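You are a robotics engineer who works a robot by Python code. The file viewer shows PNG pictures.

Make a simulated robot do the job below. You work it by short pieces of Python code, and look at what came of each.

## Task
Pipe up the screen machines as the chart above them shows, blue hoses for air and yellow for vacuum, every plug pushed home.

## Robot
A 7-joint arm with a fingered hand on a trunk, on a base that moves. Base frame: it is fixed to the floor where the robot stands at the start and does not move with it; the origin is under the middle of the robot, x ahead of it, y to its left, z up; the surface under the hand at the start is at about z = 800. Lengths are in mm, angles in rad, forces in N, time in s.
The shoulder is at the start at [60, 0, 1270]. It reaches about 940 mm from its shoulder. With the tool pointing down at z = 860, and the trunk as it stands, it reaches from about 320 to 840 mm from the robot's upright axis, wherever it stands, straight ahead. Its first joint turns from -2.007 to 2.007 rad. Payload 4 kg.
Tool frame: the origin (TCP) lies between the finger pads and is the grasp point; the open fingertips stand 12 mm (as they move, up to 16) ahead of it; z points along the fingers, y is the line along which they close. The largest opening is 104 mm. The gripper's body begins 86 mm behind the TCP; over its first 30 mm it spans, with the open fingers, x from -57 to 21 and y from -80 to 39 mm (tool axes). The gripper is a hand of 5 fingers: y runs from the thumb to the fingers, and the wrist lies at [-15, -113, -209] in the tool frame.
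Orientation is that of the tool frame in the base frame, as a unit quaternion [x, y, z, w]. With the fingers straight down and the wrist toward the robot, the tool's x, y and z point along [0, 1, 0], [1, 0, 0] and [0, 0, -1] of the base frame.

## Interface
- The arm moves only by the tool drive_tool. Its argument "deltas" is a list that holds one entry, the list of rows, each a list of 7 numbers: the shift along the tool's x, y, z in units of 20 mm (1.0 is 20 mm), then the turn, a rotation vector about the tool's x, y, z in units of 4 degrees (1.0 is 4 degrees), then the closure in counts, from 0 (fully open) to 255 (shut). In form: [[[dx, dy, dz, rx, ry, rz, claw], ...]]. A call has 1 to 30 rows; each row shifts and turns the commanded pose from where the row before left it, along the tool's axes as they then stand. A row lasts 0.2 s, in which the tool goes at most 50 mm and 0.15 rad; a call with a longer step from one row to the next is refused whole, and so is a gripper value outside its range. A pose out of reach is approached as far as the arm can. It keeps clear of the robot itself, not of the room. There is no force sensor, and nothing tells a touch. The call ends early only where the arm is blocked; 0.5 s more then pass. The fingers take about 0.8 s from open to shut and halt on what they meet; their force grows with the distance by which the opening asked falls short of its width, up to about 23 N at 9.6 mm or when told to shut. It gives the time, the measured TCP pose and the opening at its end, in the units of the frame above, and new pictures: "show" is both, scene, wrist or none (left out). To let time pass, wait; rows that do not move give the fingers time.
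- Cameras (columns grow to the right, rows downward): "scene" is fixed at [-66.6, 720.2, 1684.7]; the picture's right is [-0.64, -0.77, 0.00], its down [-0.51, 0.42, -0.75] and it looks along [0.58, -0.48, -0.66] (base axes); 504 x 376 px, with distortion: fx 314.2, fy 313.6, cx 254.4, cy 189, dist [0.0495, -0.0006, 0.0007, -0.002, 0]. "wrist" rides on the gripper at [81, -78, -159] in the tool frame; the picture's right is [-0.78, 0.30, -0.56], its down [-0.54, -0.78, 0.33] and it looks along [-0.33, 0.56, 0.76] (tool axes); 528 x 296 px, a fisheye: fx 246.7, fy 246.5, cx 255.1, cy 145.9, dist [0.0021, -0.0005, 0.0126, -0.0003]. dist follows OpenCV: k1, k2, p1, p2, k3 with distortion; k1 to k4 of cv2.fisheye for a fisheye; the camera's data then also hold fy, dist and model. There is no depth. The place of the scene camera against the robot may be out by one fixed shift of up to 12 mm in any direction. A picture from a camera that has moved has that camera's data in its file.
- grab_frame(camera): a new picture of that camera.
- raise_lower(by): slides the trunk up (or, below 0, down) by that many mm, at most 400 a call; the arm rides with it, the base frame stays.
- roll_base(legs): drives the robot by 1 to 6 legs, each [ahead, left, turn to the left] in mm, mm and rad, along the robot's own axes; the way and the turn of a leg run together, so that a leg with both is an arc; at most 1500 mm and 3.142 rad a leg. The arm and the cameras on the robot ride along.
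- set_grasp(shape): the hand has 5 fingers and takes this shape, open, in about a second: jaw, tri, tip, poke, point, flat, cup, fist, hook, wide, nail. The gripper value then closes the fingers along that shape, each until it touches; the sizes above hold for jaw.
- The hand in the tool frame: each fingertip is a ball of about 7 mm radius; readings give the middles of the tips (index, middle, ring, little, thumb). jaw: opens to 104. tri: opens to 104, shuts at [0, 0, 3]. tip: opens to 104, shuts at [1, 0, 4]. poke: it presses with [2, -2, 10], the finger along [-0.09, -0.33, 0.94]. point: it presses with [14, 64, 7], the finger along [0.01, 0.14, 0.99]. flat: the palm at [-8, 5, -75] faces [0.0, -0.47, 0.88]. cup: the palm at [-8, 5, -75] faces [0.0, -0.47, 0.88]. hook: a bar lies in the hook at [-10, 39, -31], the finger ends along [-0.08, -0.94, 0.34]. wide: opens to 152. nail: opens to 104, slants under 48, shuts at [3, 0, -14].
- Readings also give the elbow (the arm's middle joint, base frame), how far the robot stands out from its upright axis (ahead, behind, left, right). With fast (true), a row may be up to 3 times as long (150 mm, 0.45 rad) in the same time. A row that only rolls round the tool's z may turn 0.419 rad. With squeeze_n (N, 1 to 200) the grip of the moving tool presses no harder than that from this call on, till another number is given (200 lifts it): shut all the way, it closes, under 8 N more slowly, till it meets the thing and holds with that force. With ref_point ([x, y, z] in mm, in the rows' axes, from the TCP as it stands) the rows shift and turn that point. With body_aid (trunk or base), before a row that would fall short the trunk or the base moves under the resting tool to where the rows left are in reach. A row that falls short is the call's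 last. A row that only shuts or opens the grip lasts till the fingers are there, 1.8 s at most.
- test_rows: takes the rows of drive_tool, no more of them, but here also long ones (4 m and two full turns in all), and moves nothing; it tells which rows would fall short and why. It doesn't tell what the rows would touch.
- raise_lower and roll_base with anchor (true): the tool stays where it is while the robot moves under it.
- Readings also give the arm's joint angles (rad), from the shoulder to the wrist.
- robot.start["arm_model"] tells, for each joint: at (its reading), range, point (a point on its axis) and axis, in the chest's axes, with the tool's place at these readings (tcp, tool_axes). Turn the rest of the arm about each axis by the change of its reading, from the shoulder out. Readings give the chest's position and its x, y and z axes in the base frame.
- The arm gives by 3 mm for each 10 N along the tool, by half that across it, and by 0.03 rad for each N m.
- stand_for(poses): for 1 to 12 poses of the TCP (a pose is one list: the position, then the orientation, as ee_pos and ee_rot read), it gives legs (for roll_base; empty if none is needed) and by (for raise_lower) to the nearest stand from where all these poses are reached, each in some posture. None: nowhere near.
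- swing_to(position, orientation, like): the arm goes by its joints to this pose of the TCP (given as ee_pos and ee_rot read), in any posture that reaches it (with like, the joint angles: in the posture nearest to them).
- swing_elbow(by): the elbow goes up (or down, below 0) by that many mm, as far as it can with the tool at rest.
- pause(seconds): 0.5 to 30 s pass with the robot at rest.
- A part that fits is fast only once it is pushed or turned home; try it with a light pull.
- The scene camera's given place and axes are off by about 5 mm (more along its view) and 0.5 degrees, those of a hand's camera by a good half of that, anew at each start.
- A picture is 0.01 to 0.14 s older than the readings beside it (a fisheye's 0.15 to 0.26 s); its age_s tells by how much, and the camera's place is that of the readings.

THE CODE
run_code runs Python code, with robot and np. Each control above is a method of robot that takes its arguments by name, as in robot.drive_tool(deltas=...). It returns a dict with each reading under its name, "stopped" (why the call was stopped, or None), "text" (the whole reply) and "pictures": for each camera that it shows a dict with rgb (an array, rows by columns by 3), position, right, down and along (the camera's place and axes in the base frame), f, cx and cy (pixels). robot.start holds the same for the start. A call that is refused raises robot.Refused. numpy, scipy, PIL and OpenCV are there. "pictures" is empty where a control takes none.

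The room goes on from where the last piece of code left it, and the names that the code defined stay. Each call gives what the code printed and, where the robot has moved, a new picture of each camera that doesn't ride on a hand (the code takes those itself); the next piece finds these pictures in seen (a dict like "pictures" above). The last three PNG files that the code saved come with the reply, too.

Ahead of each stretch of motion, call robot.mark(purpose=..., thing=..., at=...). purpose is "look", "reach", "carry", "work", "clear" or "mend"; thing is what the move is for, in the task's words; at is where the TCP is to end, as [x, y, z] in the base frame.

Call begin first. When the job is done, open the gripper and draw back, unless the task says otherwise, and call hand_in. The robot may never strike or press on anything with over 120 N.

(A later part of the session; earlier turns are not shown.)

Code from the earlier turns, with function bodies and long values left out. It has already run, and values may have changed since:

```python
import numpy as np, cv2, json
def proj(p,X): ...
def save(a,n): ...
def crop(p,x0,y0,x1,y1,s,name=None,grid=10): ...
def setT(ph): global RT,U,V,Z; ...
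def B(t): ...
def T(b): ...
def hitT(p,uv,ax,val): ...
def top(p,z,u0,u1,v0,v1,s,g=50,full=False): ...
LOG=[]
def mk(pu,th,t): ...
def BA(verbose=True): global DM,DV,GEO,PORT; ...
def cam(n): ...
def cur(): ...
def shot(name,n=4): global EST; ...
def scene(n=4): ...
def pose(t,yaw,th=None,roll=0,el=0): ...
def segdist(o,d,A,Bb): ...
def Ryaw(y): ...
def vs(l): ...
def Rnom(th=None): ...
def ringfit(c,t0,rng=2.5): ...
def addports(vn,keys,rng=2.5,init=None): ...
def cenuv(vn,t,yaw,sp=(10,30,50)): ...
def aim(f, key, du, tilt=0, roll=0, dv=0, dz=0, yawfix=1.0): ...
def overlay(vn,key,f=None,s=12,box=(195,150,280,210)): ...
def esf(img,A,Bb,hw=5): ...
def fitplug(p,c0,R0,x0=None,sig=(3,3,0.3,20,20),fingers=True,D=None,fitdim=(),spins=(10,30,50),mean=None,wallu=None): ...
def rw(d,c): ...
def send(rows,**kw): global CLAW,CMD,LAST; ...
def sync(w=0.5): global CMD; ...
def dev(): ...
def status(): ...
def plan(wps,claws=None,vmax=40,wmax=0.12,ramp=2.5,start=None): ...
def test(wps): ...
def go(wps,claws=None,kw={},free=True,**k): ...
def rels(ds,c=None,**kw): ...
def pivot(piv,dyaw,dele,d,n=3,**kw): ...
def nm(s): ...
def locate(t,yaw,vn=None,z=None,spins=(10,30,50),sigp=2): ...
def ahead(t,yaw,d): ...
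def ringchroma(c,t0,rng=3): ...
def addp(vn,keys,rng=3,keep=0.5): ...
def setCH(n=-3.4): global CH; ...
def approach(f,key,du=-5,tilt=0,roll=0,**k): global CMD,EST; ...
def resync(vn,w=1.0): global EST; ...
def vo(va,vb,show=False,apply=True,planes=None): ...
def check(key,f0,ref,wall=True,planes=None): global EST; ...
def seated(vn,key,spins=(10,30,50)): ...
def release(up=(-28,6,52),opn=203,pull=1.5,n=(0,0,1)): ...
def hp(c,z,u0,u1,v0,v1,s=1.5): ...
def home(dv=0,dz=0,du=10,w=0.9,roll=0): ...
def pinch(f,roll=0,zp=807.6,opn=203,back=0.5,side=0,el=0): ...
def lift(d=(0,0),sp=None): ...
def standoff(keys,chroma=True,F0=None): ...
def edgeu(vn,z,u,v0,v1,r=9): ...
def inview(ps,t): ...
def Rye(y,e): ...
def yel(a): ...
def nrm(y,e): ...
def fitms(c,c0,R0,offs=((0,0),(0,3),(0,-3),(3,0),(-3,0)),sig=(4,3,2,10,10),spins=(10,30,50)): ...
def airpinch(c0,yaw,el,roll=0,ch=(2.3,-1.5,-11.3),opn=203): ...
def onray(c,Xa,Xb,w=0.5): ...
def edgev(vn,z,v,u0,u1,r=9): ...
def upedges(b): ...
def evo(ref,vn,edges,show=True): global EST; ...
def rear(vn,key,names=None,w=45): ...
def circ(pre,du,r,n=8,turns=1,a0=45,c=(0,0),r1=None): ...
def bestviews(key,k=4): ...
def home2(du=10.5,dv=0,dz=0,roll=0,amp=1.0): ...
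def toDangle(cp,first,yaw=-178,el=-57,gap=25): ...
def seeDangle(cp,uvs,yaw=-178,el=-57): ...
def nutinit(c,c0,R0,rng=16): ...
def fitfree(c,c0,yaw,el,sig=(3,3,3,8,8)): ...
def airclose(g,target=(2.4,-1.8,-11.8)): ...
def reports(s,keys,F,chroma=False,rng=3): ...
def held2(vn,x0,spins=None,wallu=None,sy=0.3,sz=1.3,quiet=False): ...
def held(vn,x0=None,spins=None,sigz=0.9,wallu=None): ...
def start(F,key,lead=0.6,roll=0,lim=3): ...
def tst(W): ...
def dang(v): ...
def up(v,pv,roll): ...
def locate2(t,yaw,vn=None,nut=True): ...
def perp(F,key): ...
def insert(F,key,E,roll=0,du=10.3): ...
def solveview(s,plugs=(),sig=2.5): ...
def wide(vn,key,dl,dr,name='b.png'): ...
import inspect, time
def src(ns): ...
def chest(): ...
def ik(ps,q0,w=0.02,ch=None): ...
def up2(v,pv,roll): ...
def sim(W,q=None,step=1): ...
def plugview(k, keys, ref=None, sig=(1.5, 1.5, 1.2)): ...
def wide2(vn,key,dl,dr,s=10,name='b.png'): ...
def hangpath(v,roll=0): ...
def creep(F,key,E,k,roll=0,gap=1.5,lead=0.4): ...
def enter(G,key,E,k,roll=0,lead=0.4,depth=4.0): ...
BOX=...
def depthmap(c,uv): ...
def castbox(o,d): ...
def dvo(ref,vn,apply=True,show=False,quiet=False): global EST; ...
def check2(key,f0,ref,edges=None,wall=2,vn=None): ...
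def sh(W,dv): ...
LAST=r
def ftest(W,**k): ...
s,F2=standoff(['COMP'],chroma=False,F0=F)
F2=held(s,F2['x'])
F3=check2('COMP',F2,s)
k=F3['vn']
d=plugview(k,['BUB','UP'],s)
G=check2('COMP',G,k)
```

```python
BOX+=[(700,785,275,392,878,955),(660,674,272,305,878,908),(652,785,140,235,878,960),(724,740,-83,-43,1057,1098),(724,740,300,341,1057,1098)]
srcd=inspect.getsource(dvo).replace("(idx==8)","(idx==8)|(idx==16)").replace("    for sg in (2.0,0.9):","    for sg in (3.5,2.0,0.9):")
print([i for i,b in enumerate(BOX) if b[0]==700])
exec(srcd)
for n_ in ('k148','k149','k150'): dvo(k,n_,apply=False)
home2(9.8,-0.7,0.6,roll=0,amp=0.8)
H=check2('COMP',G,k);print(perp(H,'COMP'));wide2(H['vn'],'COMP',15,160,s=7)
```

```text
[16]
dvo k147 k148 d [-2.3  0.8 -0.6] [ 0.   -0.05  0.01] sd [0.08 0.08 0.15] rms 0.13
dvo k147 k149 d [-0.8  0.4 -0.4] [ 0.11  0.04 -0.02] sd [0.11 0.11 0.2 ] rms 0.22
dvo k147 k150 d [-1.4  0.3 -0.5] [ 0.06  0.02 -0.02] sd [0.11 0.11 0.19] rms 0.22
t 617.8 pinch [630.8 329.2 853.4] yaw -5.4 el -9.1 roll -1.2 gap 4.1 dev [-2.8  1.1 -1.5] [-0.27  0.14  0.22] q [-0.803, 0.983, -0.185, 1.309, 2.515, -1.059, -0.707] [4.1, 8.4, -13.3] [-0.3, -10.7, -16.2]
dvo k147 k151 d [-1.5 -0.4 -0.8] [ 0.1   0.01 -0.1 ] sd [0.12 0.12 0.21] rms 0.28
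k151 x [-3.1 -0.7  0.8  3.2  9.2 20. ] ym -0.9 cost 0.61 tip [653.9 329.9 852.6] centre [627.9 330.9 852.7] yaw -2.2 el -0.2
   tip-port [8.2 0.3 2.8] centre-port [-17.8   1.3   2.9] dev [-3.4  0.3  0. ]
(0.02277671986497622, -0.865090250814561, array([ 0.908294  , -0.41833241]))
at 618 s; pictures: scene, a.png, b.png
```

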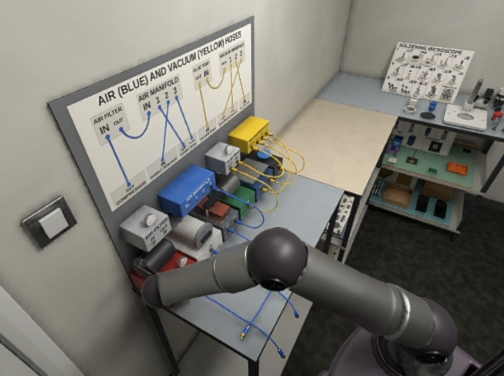

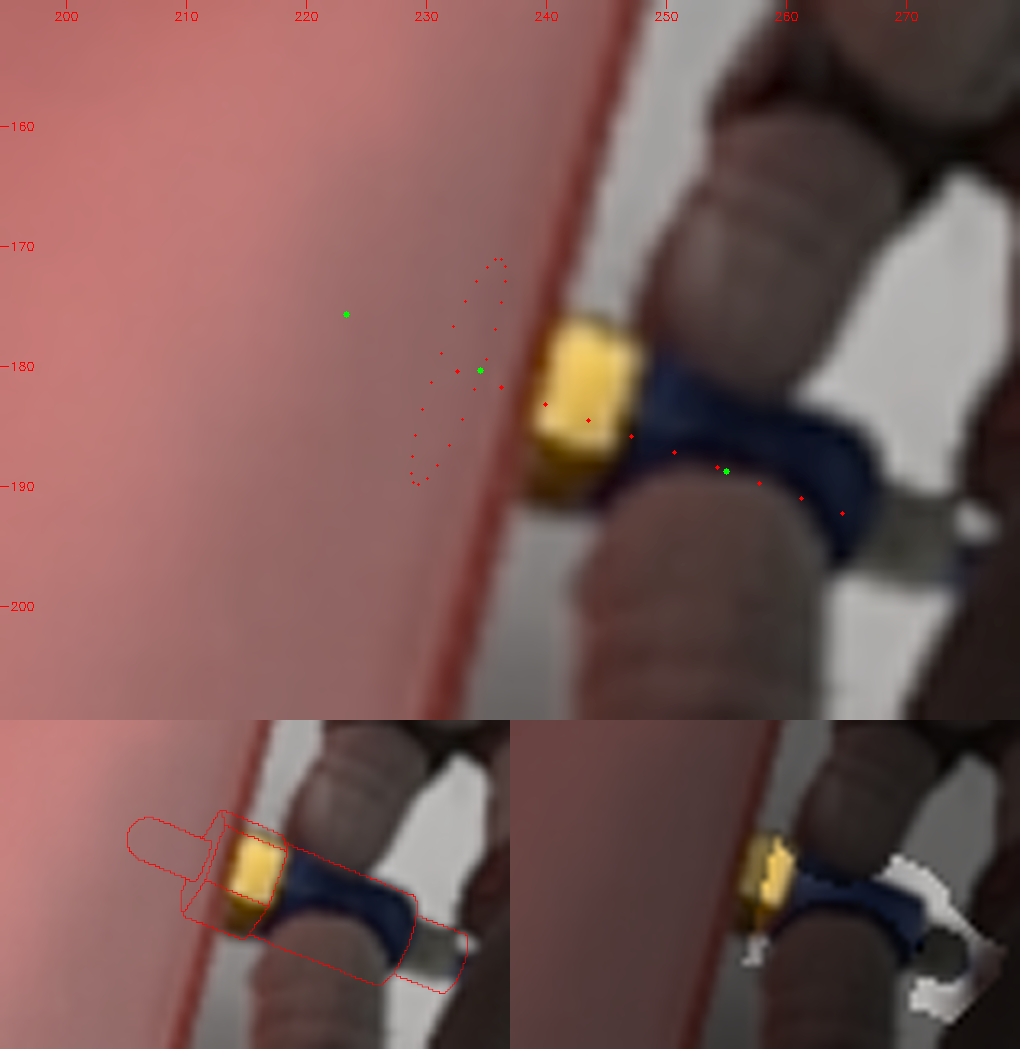

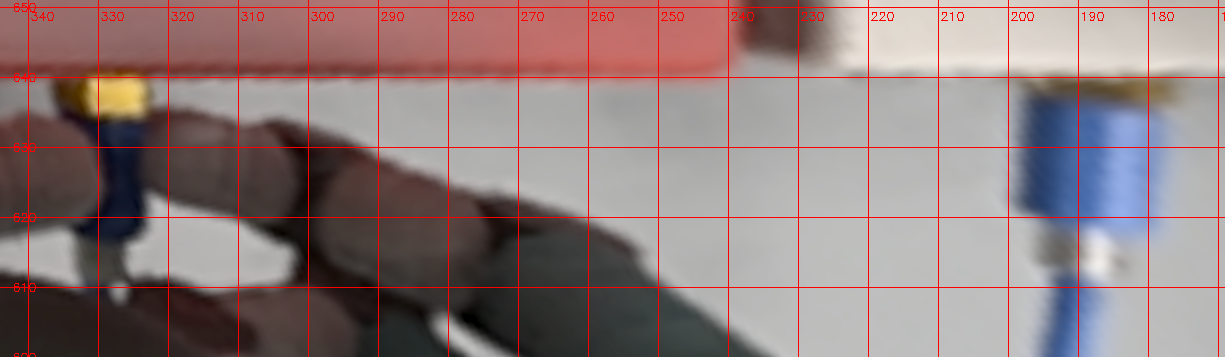

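```python
rels([[0.6,0.9,-0.6],[0.6,0.3,-0.9],[0.5,-1.0,0],[0.4,-0.4,0.9],[0.2,0.7,0.2],[0,0,0]])
H=check2('COMP',H,k);print(perp(H,'COMP'));wide2(H['vn'],'COMP',15,160,s=7)
```

```text
t 619.5 pinch [631.3 328.4 852.9] yaw -5.5 el -9.1 roll -1.2 gap 4.0 dev [-4.6 -0.2 -1.6] [-0.26  0.14  0.1 ] q [-0.799, 0.988, -0.182, 1.297, 2.515, -1.065, -0.709] [4.1, 8.4, -13.3] [0.9, -11.3, -15.4]
dvo k147 k152 d [-1.1  0.1 -0.9] [ 0.1   0.08 -0.08] sd [0.12 0.12 0.2 ] rms 0.29
k152 x [-3.5 -0.6  0.4  2.8  7.8 22.1] ym -0.5 cost 0.47 tip [654.9 330.  851.5] centre [629.  331.3 852.2] yaw -2.7 el -1.5
   tip-port [9.3 0.5 1.6] centre-port [-16.7   1.7   2.3] dev [-4.2  0.   0.2]
(0.5737945072634693, -0.26011014782164327, array([ 0.90766158, -0.41970281]))
at 620 s; pictures: scene, a.png, b.png
```

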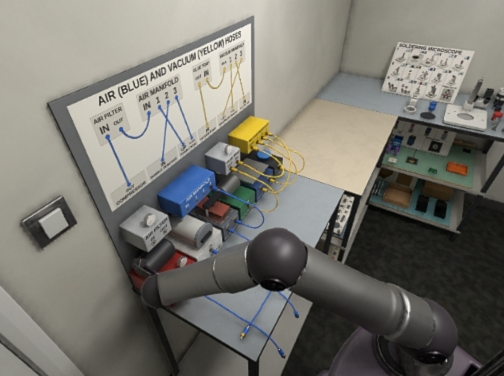

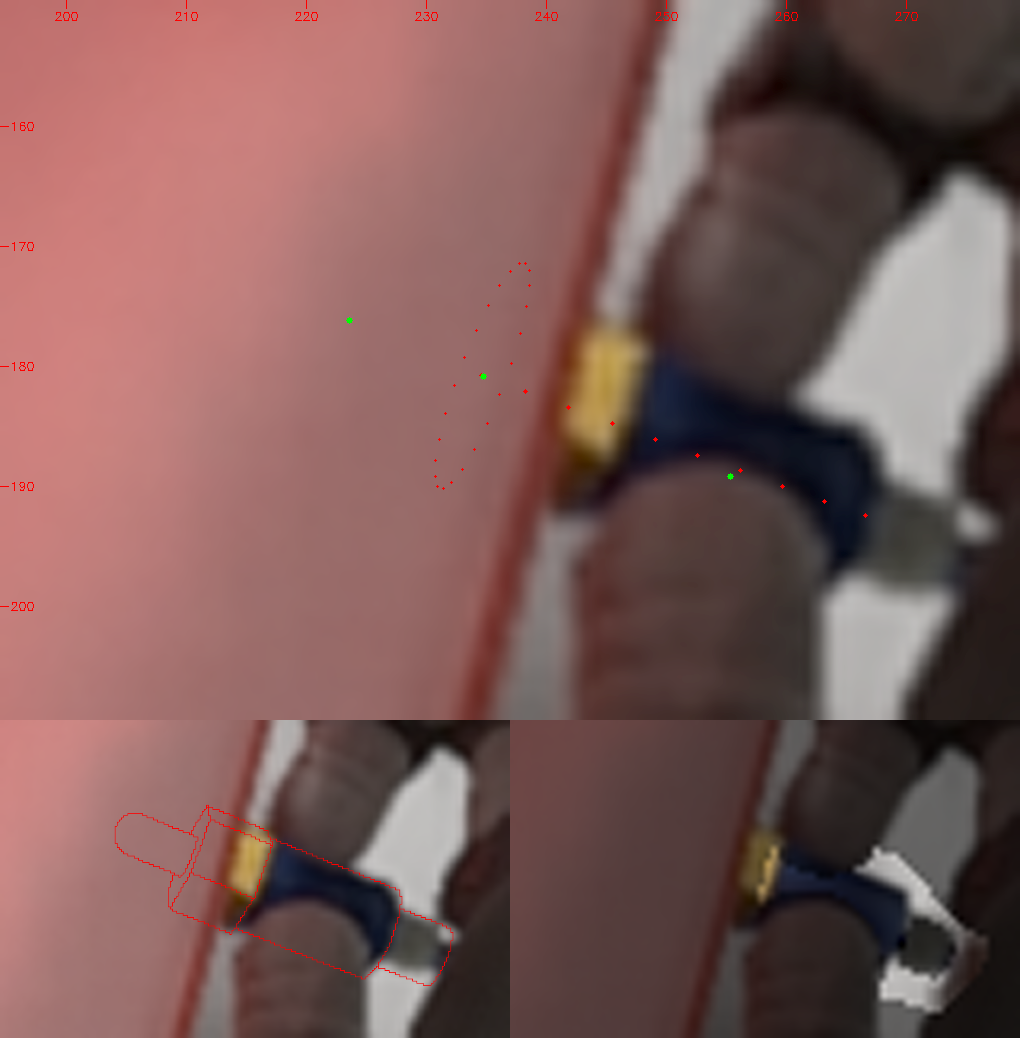

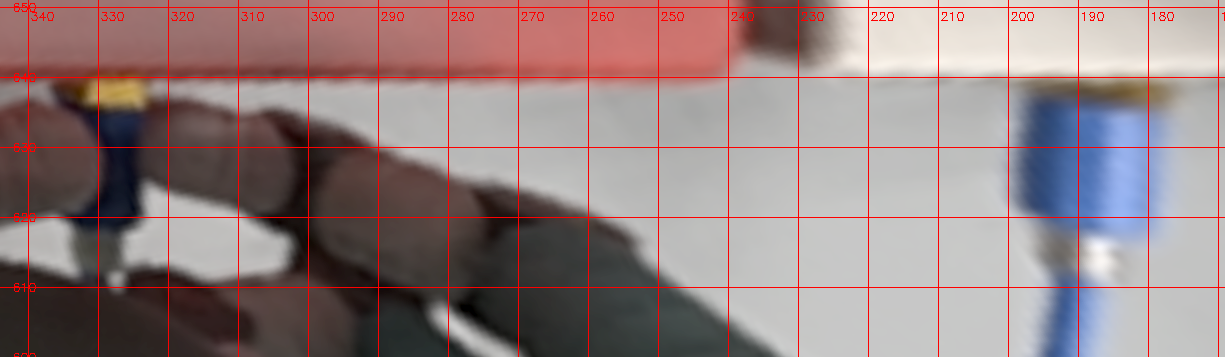

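```python
mk('clear','blue hose plug in COMPRESSOR OUT',[599,334,898])
release(up=(-30,6,46),opn=204,pull=2.2)
vn=nm('r');shot(vn);[seated(vn,k_) for k_ in ('COMP','BUB','UP')];wide2(vn,'COMP',15,160,s=7)
p=scene(8);save(np.hstack([crop(cam(vn),0,0,528,296,2,None,grid=20),crop(p,236,302,310,376,8,None,grid=10)]),'a.png');print(T(LAST['elbow']))
```

```text
t 620.4 pinch [630.6 329.  854.2] yaw -5.3 el -8.8 roll -1.0 gap 3.6 dev [ 1.1  0.4 -0.4] [-0.1  -0.13  0.24] q [-0.801, 0.979, -0.182, 1.312, 2.51, -1.056, -0.702] [4.1, 8.4, -13.3] [1.6, -10.7, -15.5]
t 622.2 pinch [601.5 336.3 900.6] yaw -5.3 el -8.9 roll -1.1 gap 22.1 dev [0.8 1.7 0. ] [-0.18  0.01  0.23] q [-0.846, 0.836, -0.192, 1.429, 2.517, -1.093, -0.705] [2.1, 17.2, -14.5] [1.4, -19.1, -15.0]
r153 COMP centre-port [-17.1   1.4   0.2] [-0.1  1.4  0.2 -1.2 -0.6 20.7] cost 0.43
r153 BUB centre-port [-17.5   1.9   0.1] [-0.5  1.9  0.1 -2.7  1.  37.5] cost 0.39
r153 UP centre-port [-17.2   0.2  -0. ] [-0.2  0.2 -0.  -1.7  0.2 16.7] cost 0.38
[ 284.19084787  392.91776746 1306.8       ]
at 622 s; pictures: scene, b.png, a.png
```

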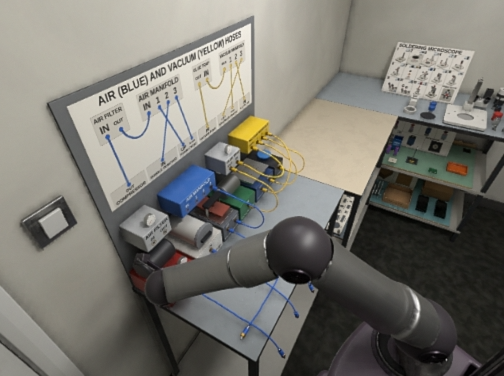

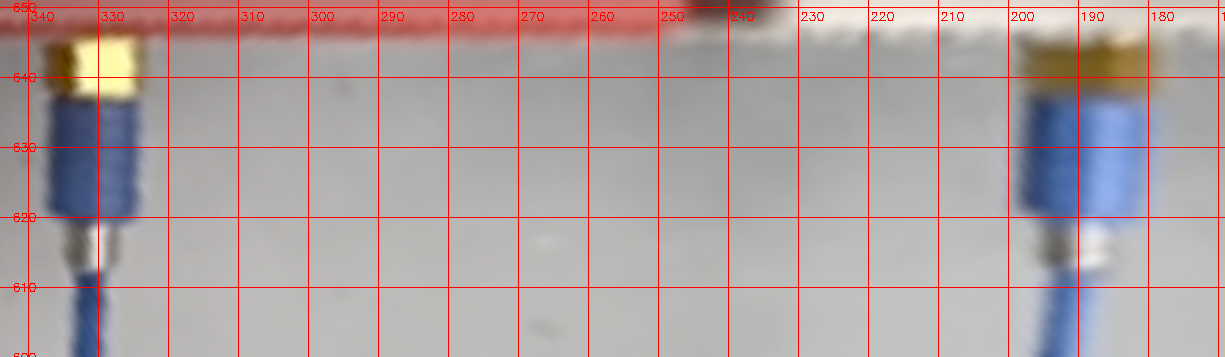

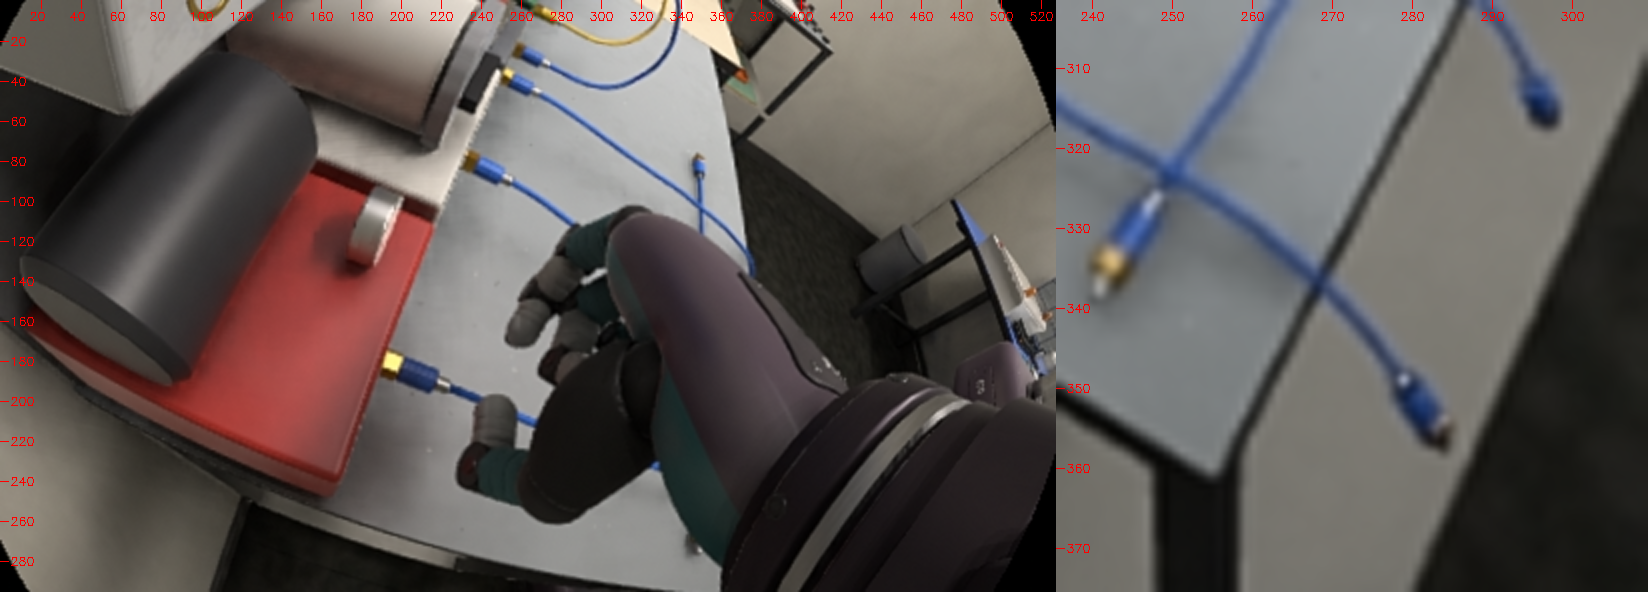

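```python
ec=hitT(p,(268.7,336.6),2,803);cp=hitT(p,(281,352.5),1,ec[1]);print(ec.round(1),cp.round(1))
cp=cp+[0,-5,0];v=cp[1]
first=[pose([510,v+8,905],-25,el=-8)]
def dpath(cp,first,yaw=-178,el=-57,gap=25):
    v=cp[1];return first+[pose([430,v+10,895],-75,el=-8),pose([368,v+8,862],-125,el=-15),pose([cp[0]+2,v+2,cp[2]+72],-160,el=-38),pose(cp+gap*nrm(yaw,el),yaw,el=el)]
Wd=dpath(cp,first);Wg=Wd+[pose(cp,-178,el=-57)]
print(ftest(Wd,vmax=36,wmax=0.14),'|',ftest(Wg),'|',ftest(Wg+up2(v,342.5,0)),'|',ftest(Wg+up(v,342.5,0)));sim(Wg+up2(v,342.5,0),step=3)
```

```text
[353.6 331.3 803. ] [313.4 331.3 749.7]
ok | ok | ok | ok
[589. 336. 901.] -8 [-0.85  0.82 -0.19  1.46  2.53 -1.11 -0.67] 0.0 elbow [ 281.  395. 1308.]
[485. 335. 904.] -36 [-0.9   0.73 -0.19  1.61  2.74 -1.3  -0.28] 0.0 elbow [ 256.  395. 1330.]
[436. 336. 896.] -70 [-0.59  0.77  0.14  1.57  2.86 -1.48  0.23] 0.0 elbow [ 291.  330. 1322.]
[393. 336. 879.] -104 [-0.06  0.86  0.67  1.68  2.86 -1.4   0.79] 0.0 elbow [ 307.  196. 1300.]
[352. 333. 852.] -135 [ 0.4   0.92  0.95  1.97  2.86 -1.    1.11] 0.0 elbow [ 256.   82. 1282.]
[310. 328. 814.] -163 [ 0.83  1.02  0.97  2.38  2.76 -0.3   1.12] 0.0 elbow [ 164.   -3. 1252.]
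[319. 326. 782.] -174 [0.86 1.17 0.82 2.45 2.82 0.07 0.89] 0.0 elbow [ 164.  -28. 1208.]
[354. 323. 873.] -150 [ 0.65  0.92  1.1   2.07  2.86 -0.87  1.23] 0.0 elbow [ 203.   39. 1282.]
[406. 312. 944.] -121 [ 0.3   0.96  1.12  1.63  2.75 -1.58  1.17] 0.0 elbow [ 281.   98. 1270.]
[460. 306. 995.] -88 [ 0.04  0.99  1.12  1.38  2.47 -2.    0.84] 0.0 elbow [ 324.  160. 1262.]
[ 507.  318. 1026.] -54 [-0.13  0.86  1.    1.38  2.21 -1.99  0.28] 0.0 elbow [ 313.  214. 1298.]
[ 560.  330. 1028.] -20 [-0.13  0.8   1.01  1.48  1.92 -1.77 -0.2 ] 0.0 elbow [ 299.  217. 1314.]
[ 680.  339. 1017.] -3 [-0.24  1.03  1.    1.04  1.7  -1.72 -0.74] 0.0 elbow [ 353.  237. 1250.]
[ 692.  340. 1017.] -4 [-0.27  1.07  1.    0.94  1.68 -1.75 -0.79] 0.0 elbow [ 360.  245. 1239.]
at 622 s; pictures: scene
```

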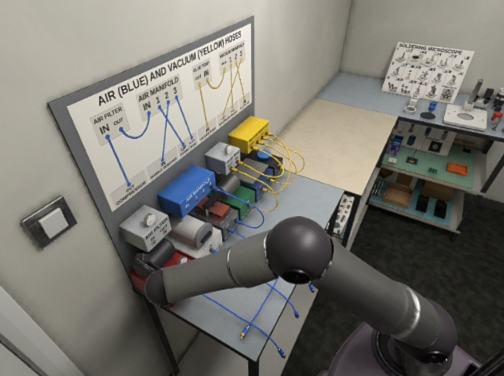

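```python
mk('reach','loose end of the blue hose from COMPRESSOR',cp)
toDangle(cp,first,el=-57)
print(T(LAST['elbow']))
vn=nm('h');c=shot(vn);a=crop(c,130,110,350,270,5,None,grid=20)
for d in (-17,0,17): cv2.circle(a,tuple(int(i) for i in (proj(c,B(cp)+Rye(-178,-57)[:,0]*d)-[130,110]+.5)*5),3,(255,0,0),-1)
save(a,'b.png')
f2=fitfree(c,B(cp),-178,-58)
```

```text
t 628.7 pinch [292.4 325.3 761.9] yaw -178.2 el -56.8 roll 0.1 gap 22.1 dev [-0.1 -0.3 -1.4] [-0.07  0.25 -0.3 ] q [0.742, 1.199, 0.529, 2.534, 2.3, 0.463, 1.239] [2.1, 17.2, -14.5] [1.4, -19.1, -15.0]
[ 199.61654249  -18.77327794 1195.3       ]
init 0.29 [ 0 -1] fit [312.3 326.8 751. ] [-177.2  -59.9] cost 0.27 [0.1 0.2 0.3 0.7 1.4 1.9]
at 629 s; pictures: scene, b.png, a.png
```

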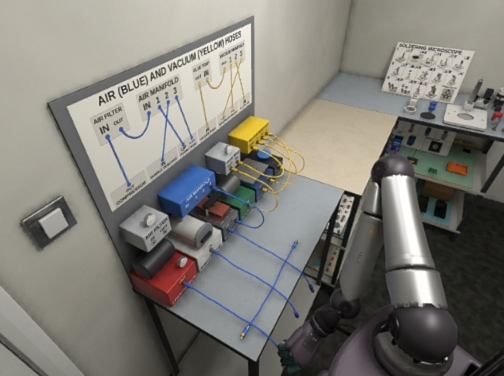

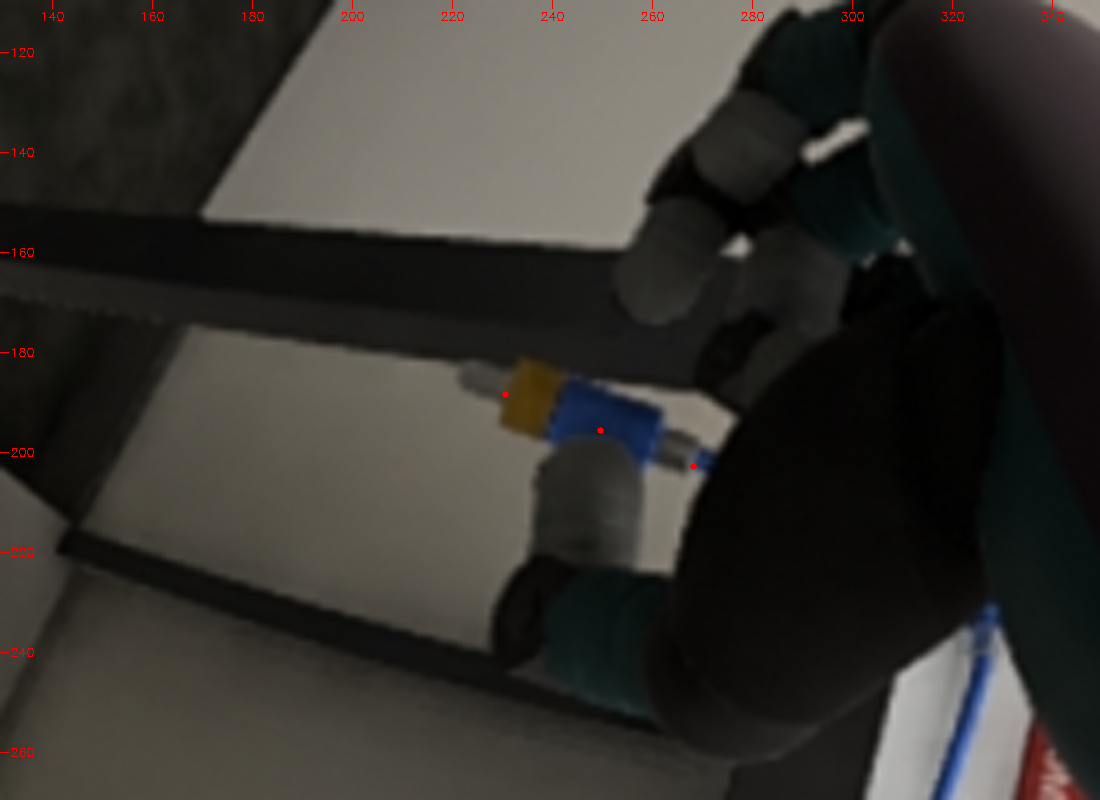

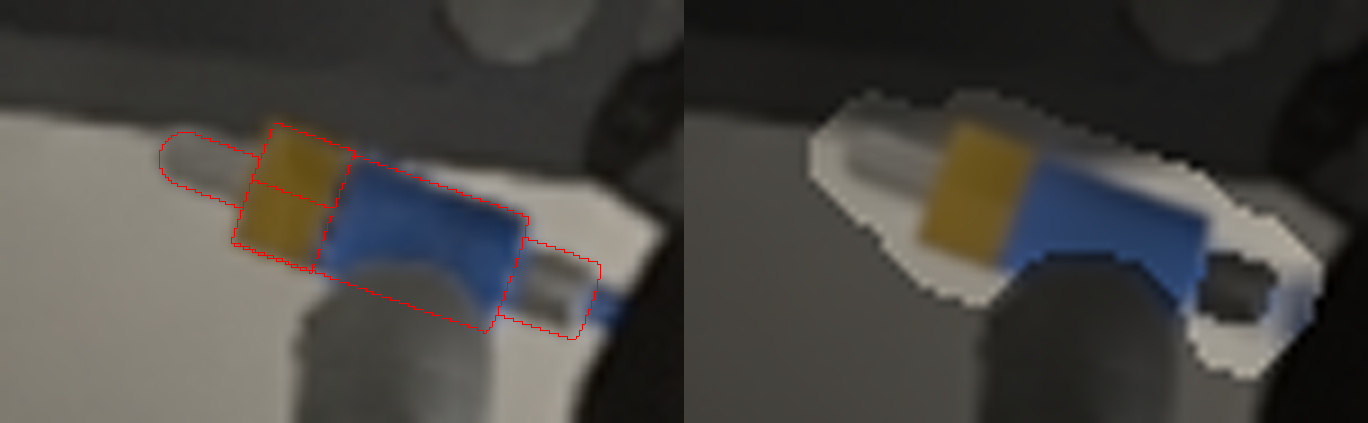

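```python
airpinch(f2['c'],-178,-58.5,ch=(2.3,-1.5,-10.8))
vn=nm('h');c=shot(vn);g=fitfree(c,f2['c'],-178,-59)
tp,tR=c['tool2'];print(tR.T@(g['c']-tp))
```

```text
t 630.2 pinch [310.4 329.3 753.1] yaw -178.0 el -58.7 roll 0.0 gap 22.1 dev [ 0.2  0.6 -0.3] [-0.04 -0.25 -0.04] q [0.709, 1.241, 0.536, 2.485, 2.302, 0.483, 1.229] [2.1, 17.2, -14.5] [1.4, -19.1, -15.0]
init 0.32 [0 1] fit [313.1 326.1 751.5] [179.4 -62.9] cost 0.26 [0.1 0.2 0.4 0.7 1.4 2.1]
[  1.99095099  -3.00405339 -11.410829  ]
at 630 s; pictures: scene, a.png
```

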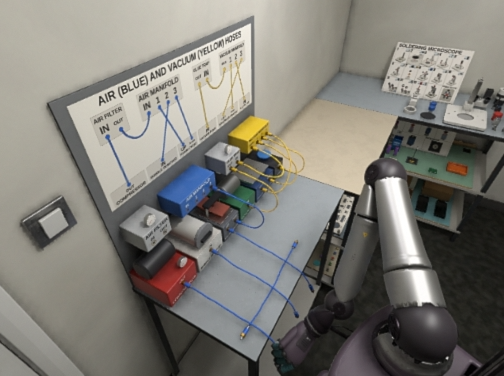

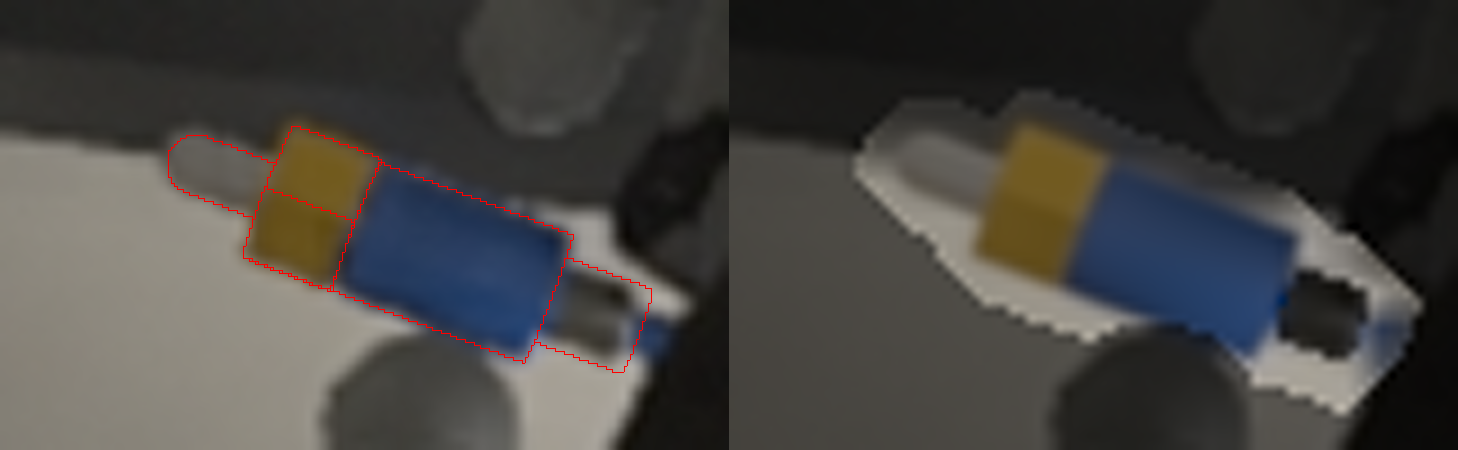

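```python
F=airclose(g,target=(2.4,-2.2,-11.9))
assert F['cost']<0.6 and abs(F['x'][2])<2.5
sync(1.0);mk('carry','blue hose plug to AIR FILTER IN',[689,342.5,1013])
W=up2(327,342.5,0)[:5]+[pose([585,337,1026],-10,el=-2),pose([630,340,1018],-1,el=-4)]
t_=ftest(W,vmax=30,wmax=0.12,ramp=3);print(t_,ftest(W+[pose([692,340,1017],-4,el=-8)]));assert t_=='ok'
go(W,[255]*len(W),kw=dict(squeeze_n=20),vmax=30,wmax=0.12,ramp=3)
s,F2=standoff(['FIN','FOUT'],chroma=False,F0=F)
```

```text
shift [ 0.6 -0.8 -0.1]
t 631.7 pinch [311.4 328.4 753.4] yaw -178.0 el -58.7 roll 0.0 gap 16.1 dev [0.6 0.5 0.2] [-0.04 -0.25 -0.04] q [0.712, 1.239, 0.539, 2.484, 2.297, 0.476, 1.234] [2.9, 16.6, -14.2] [1.9, -16.4, -14.9]
t 632.8 pinch [311.4 328.4 753.4] yaw -178.0 el -58.7 roll 0.0 gap 7.3 dev [0.6 0.5 0.2] [-0.04 -0.25 -0.04] q [0.712, 1.239, 0.539, 2.484, 2.297, 0.476, 1.234] [3.6, 8.8, -14.7] [3.2, -13.2, -15.7]
c156 x [ 0.   0.2  0.7  0.2 -3.4 42.3] ym 0.2 cost 0.24 tip [301.2 324.9 728.4] centre [313.3 325.4 751.4] yaw -177.4 el -62.2
ok ok
t 640.8 pinch [ 629.5  341.  1017. ] yaw -0.9 el -4.1 roll 0.1 gap 0.0 dev [-0.5  1.  -1. ] [0.13 0.1  0.08] q [-0.218, 0.806, 0.833, 1.351, 1.883, -1.534, -0.6] [5.2, 3.5, -14.8] [2.5, -5.8, -14.5]
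s157 FIN 0.23 [-1.4  1.3]; FOUT 0.22 [-1.6  1. ]
[-0.5 -1.   0.3] [('FIN', [0.1, 0.1]), ('FOUT', [-0.3, 0.0])] [ 645.7  849.9  706.3 1014.2]
s157 x [-2.  -0.9 -1.   2.8  2.3 37.4] ym -0.9 cost 0.32 tip [ 653.4  343.  1012.3] centre [ 627.4  342.1 1013.1] yaw 1.9 el -1.7
at 641 s; pictures: scene, b.png, a.png
```

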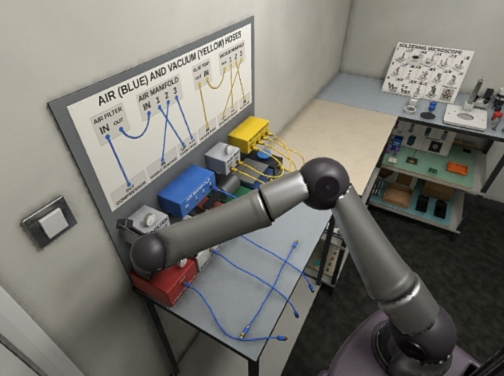

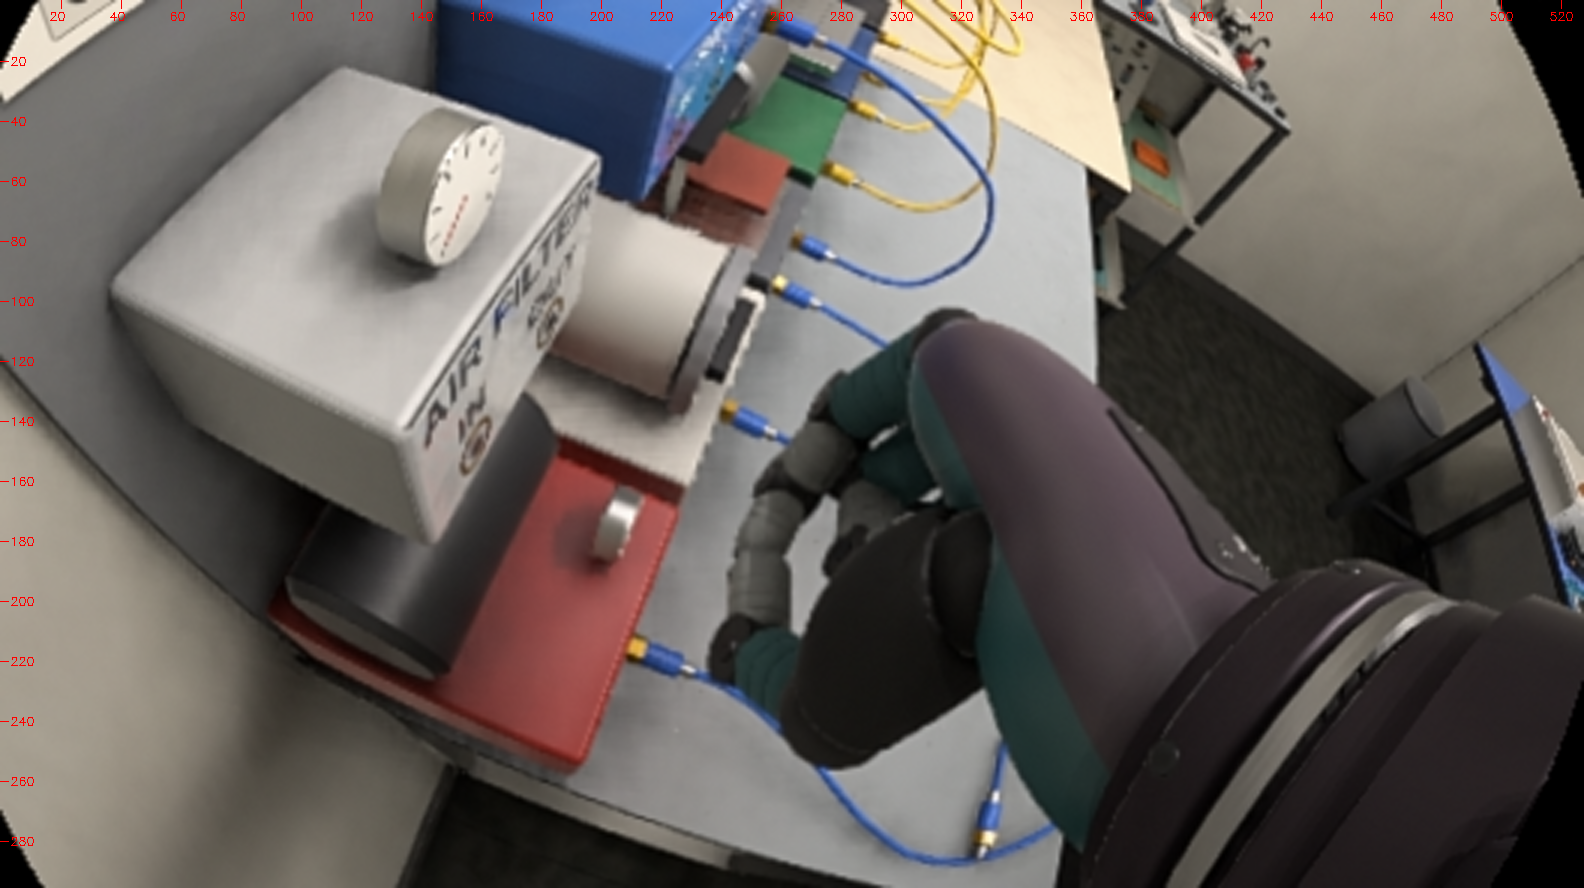

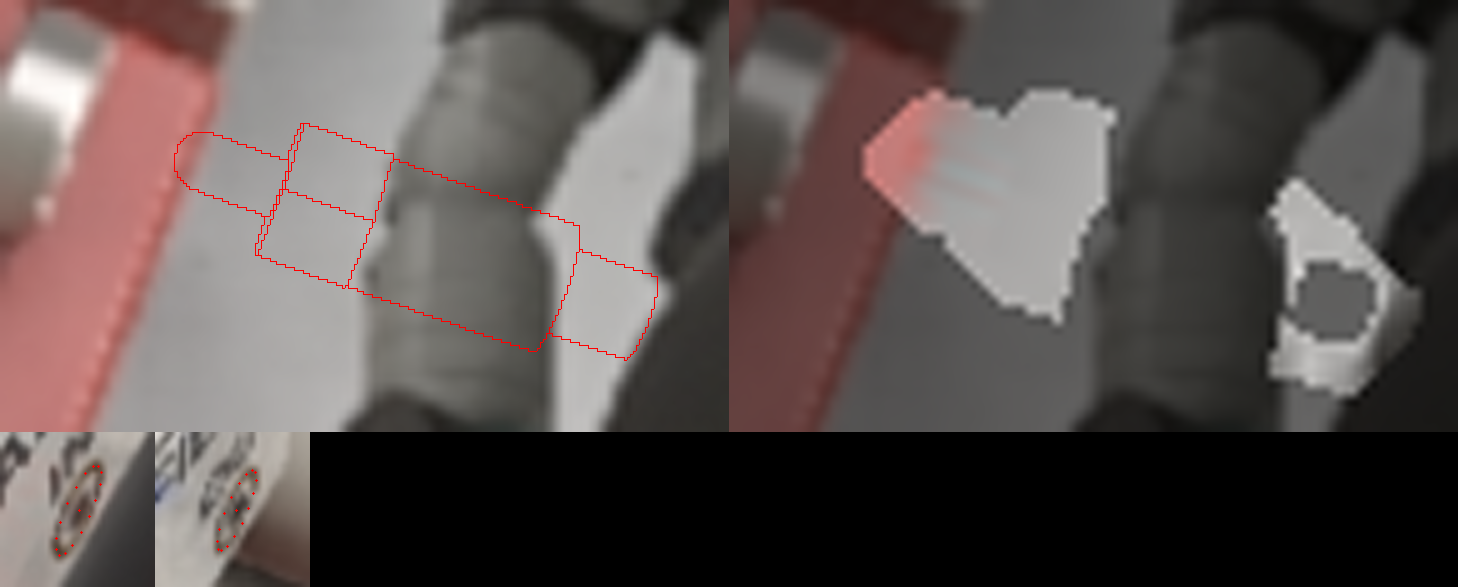

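```python
for L in LOG[-4:]: print(L['time'],T(L['ee_pos']).round(0),L['finger_gap'],L['fingertips'][0],L['fingertips'][4])
p=scene(10);crop(p,180,270,310,376,9,'a.png',grid=10);save(top(p,803,280,660,230,430,3.5,g=20),'b.png')
print([ (k_,seated(s,k_)['cost']) for k_ in ('COMP','BUB')])
```

```text
630.2 [321. 329. 743.] 22.1 [2.1, 17.2, -14.5] [1.4, -19.1, -15.0]
631.7 [322. 328. 744.] 16.1 [2.9, 16.6, -14.2] [1.9, -16.4, -14.9]
632.8 [322. 328. 744.] 7.3 [3.6, 8.8, -14.7] [3.2, -13.2, -15.7]
640.8 [ 631.  342. 1003.] 0.0 [5.2, 3.5, -14.8] [2.5, -5.8, -14.5]
s157 COMP centre-port [-15.9   1.3   0.1] [ 1.1  1.3  0.1 -0.6 -0.2 22.1] cost 0.26
s157 BUB centre-port [-15.1   3.1   0. ] [ 1.9  3.1  0.  -1.9  0.2 41.9] cost 0.26
[('COMP', np.float64(0.25918134087722955)), ('BUB', np.float64(0.2642144179964384))]
at 641 s; pictures: a.png, b.png
```

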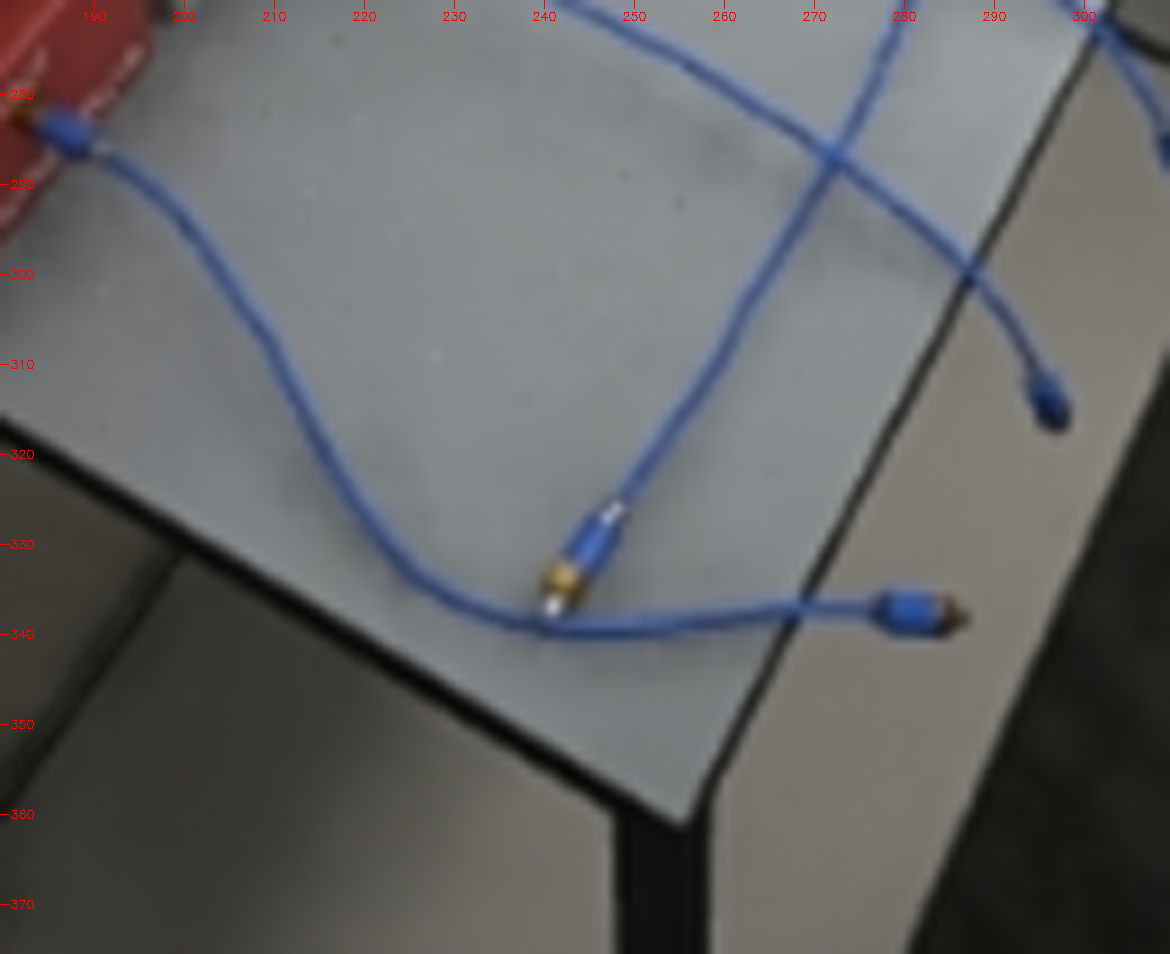

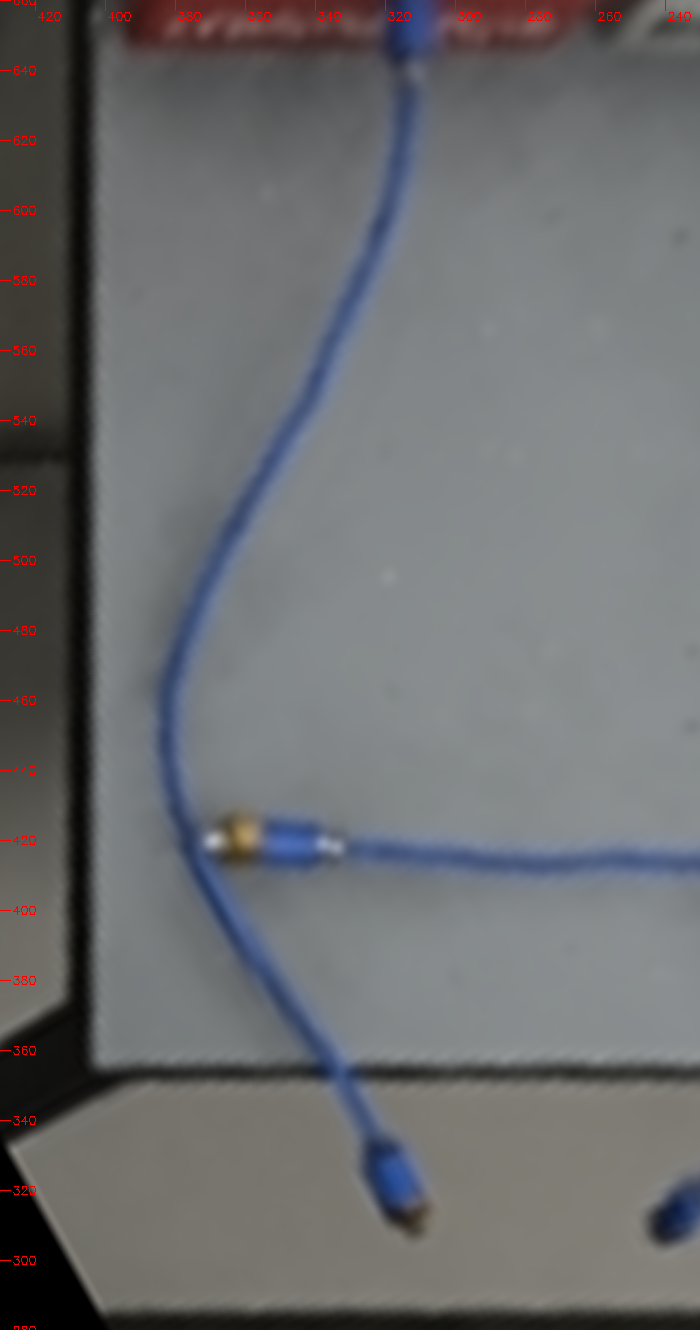

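```python
cp=np.array([324.5,307,785.6]);yw,el_=-147,-38
W=[pose([540,345,1005],-28,el=-5),pose([440,342,945],-78,el=-9),pose([362,322,872],-122,el=-22),pose(cp+26*nrm(yw,el_),yw,el=el_)]
Wu=[pose([338,312,830],-140,el=-28),pose([400,312,925],-115,el=-12),pose([462,312,992],-82,el=-3),pose([522,322,1024],-45),pose([585,337,1026],-10,el=-2),pose([630,340,1018],-1,el=-4)]
t_=ftest(W,vmax=36,wmax=0.14);print(t_,ftest(W+[pose(cp,yw,el=el_)]+Wu));sim(W+[pose(cp,yw,el=el_)]+Wu,step=3);assert t_=='ok'
sync(1.0);mk('mend','loose end of the blue hose from COMPRESSOR, slipped from the fingers',cp)
go(W,[204]*4,kw=dict(squeeze_n=5),vmax=36,wmax=0.14)
vn=nm('h');c=shot(vn);a=crop(c,130,110,350,270,5,None,grid=20)
for d in (-17,0,17): cv2.circle(a,tuple(int(i) for i in (proj(c,B(cp)+Rye(yw,el_)[:,0]*d)-[130,110]+.5)*5),3,(255,0,0),-1)
save(a,'b.png')
f2=fitfree(c,B(cp),yw,el_,sig=(4,4,4,10,10))
```

```text
ok ok
[ 620.  341. 1017.] -3 [-0.22  0.8   0.83  1.36  1.9  -1.56 -0.56] 0.0 elbow [ 305.  237. 1313.]
[ 528.  345. 1001.] -33 [-0.26  0.8   0.83  1.43  2.18 -1.79 -0.06] 0.0 elbow [ 304.  246. 1315.]
[460. 343. 960.] -67 [-0.19  0.85  0.83  1.47  2.52 -1.79  0.45] 0.0 elbow [ 315.  226. 1301.]
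[400. 335. 911.] -100 [ 0.04  0.83  0.82  1.68  2.82 -1.47  0.76] 0.0 elbow [ 293.  172. 1307.]
[337. 311. 850.] -131 [ 0.53  0.91  0.97  2.05  2.86 -0.96  0.92] 0.0 elbow [ 229.   58. 1285.]
[337. 312. 827.] -140 [ 0.57  0.98  0.95  2.07  2.83 -0.85  1.01] 0.0 elbow [ 229.   39. 1264.]
[408. 312. 935.] -111 [ 0.18  0.91  0.98  1.62  2.76 -1.59  0.99] 0.0 elbow [ 290.  130. 1287.]
[469. 312. 997.] -78 [-0.06  0.91  0.99  1.39  2.46 -1.96  0.65] 0.0 elbow [ 319.  190. 1285.]
[ 524.  322. 1024.] -44 [-0.16  0.86  1.    1.4   2.11 -1.95  0.14] 0.0 elbow [ 314.  218. 1300.]
[ 586.  337. 1026.] -10 [-0.13  0.81  1.    1.45  1.86 -1.69 -0.38] 0.0 elbow [ 302.  215. 1311.]
[ 630.  340. 1018.] -1 [-0.15  0.89  1.    1.35  1.77 -1.63 -0.58] 0.0 elbow [ 320.  214. 1292.]
t 646.2 pinch [311.4 297.2 806.1] yaw -147.0 el -37.8 roll 0.1 gap 19.7 dev [ 0.3 -1.1  0. ] [-0.23  0.1  -0.08] q [0.904, 1.218, 1.107, 2.224, 2.454, -0.742, 1.185] [2.9, 18.5, -13.0] [2.9, -17.8, -14.8]
init 0.28 [-3  7] fit [329.5 303.3 782.7] [-143.7  -33.7] cost 0.23 [0.1 0.4 0.8 0.6 1.5 1.4]
at 646 s; pictures: scene, b.png, a.png
```

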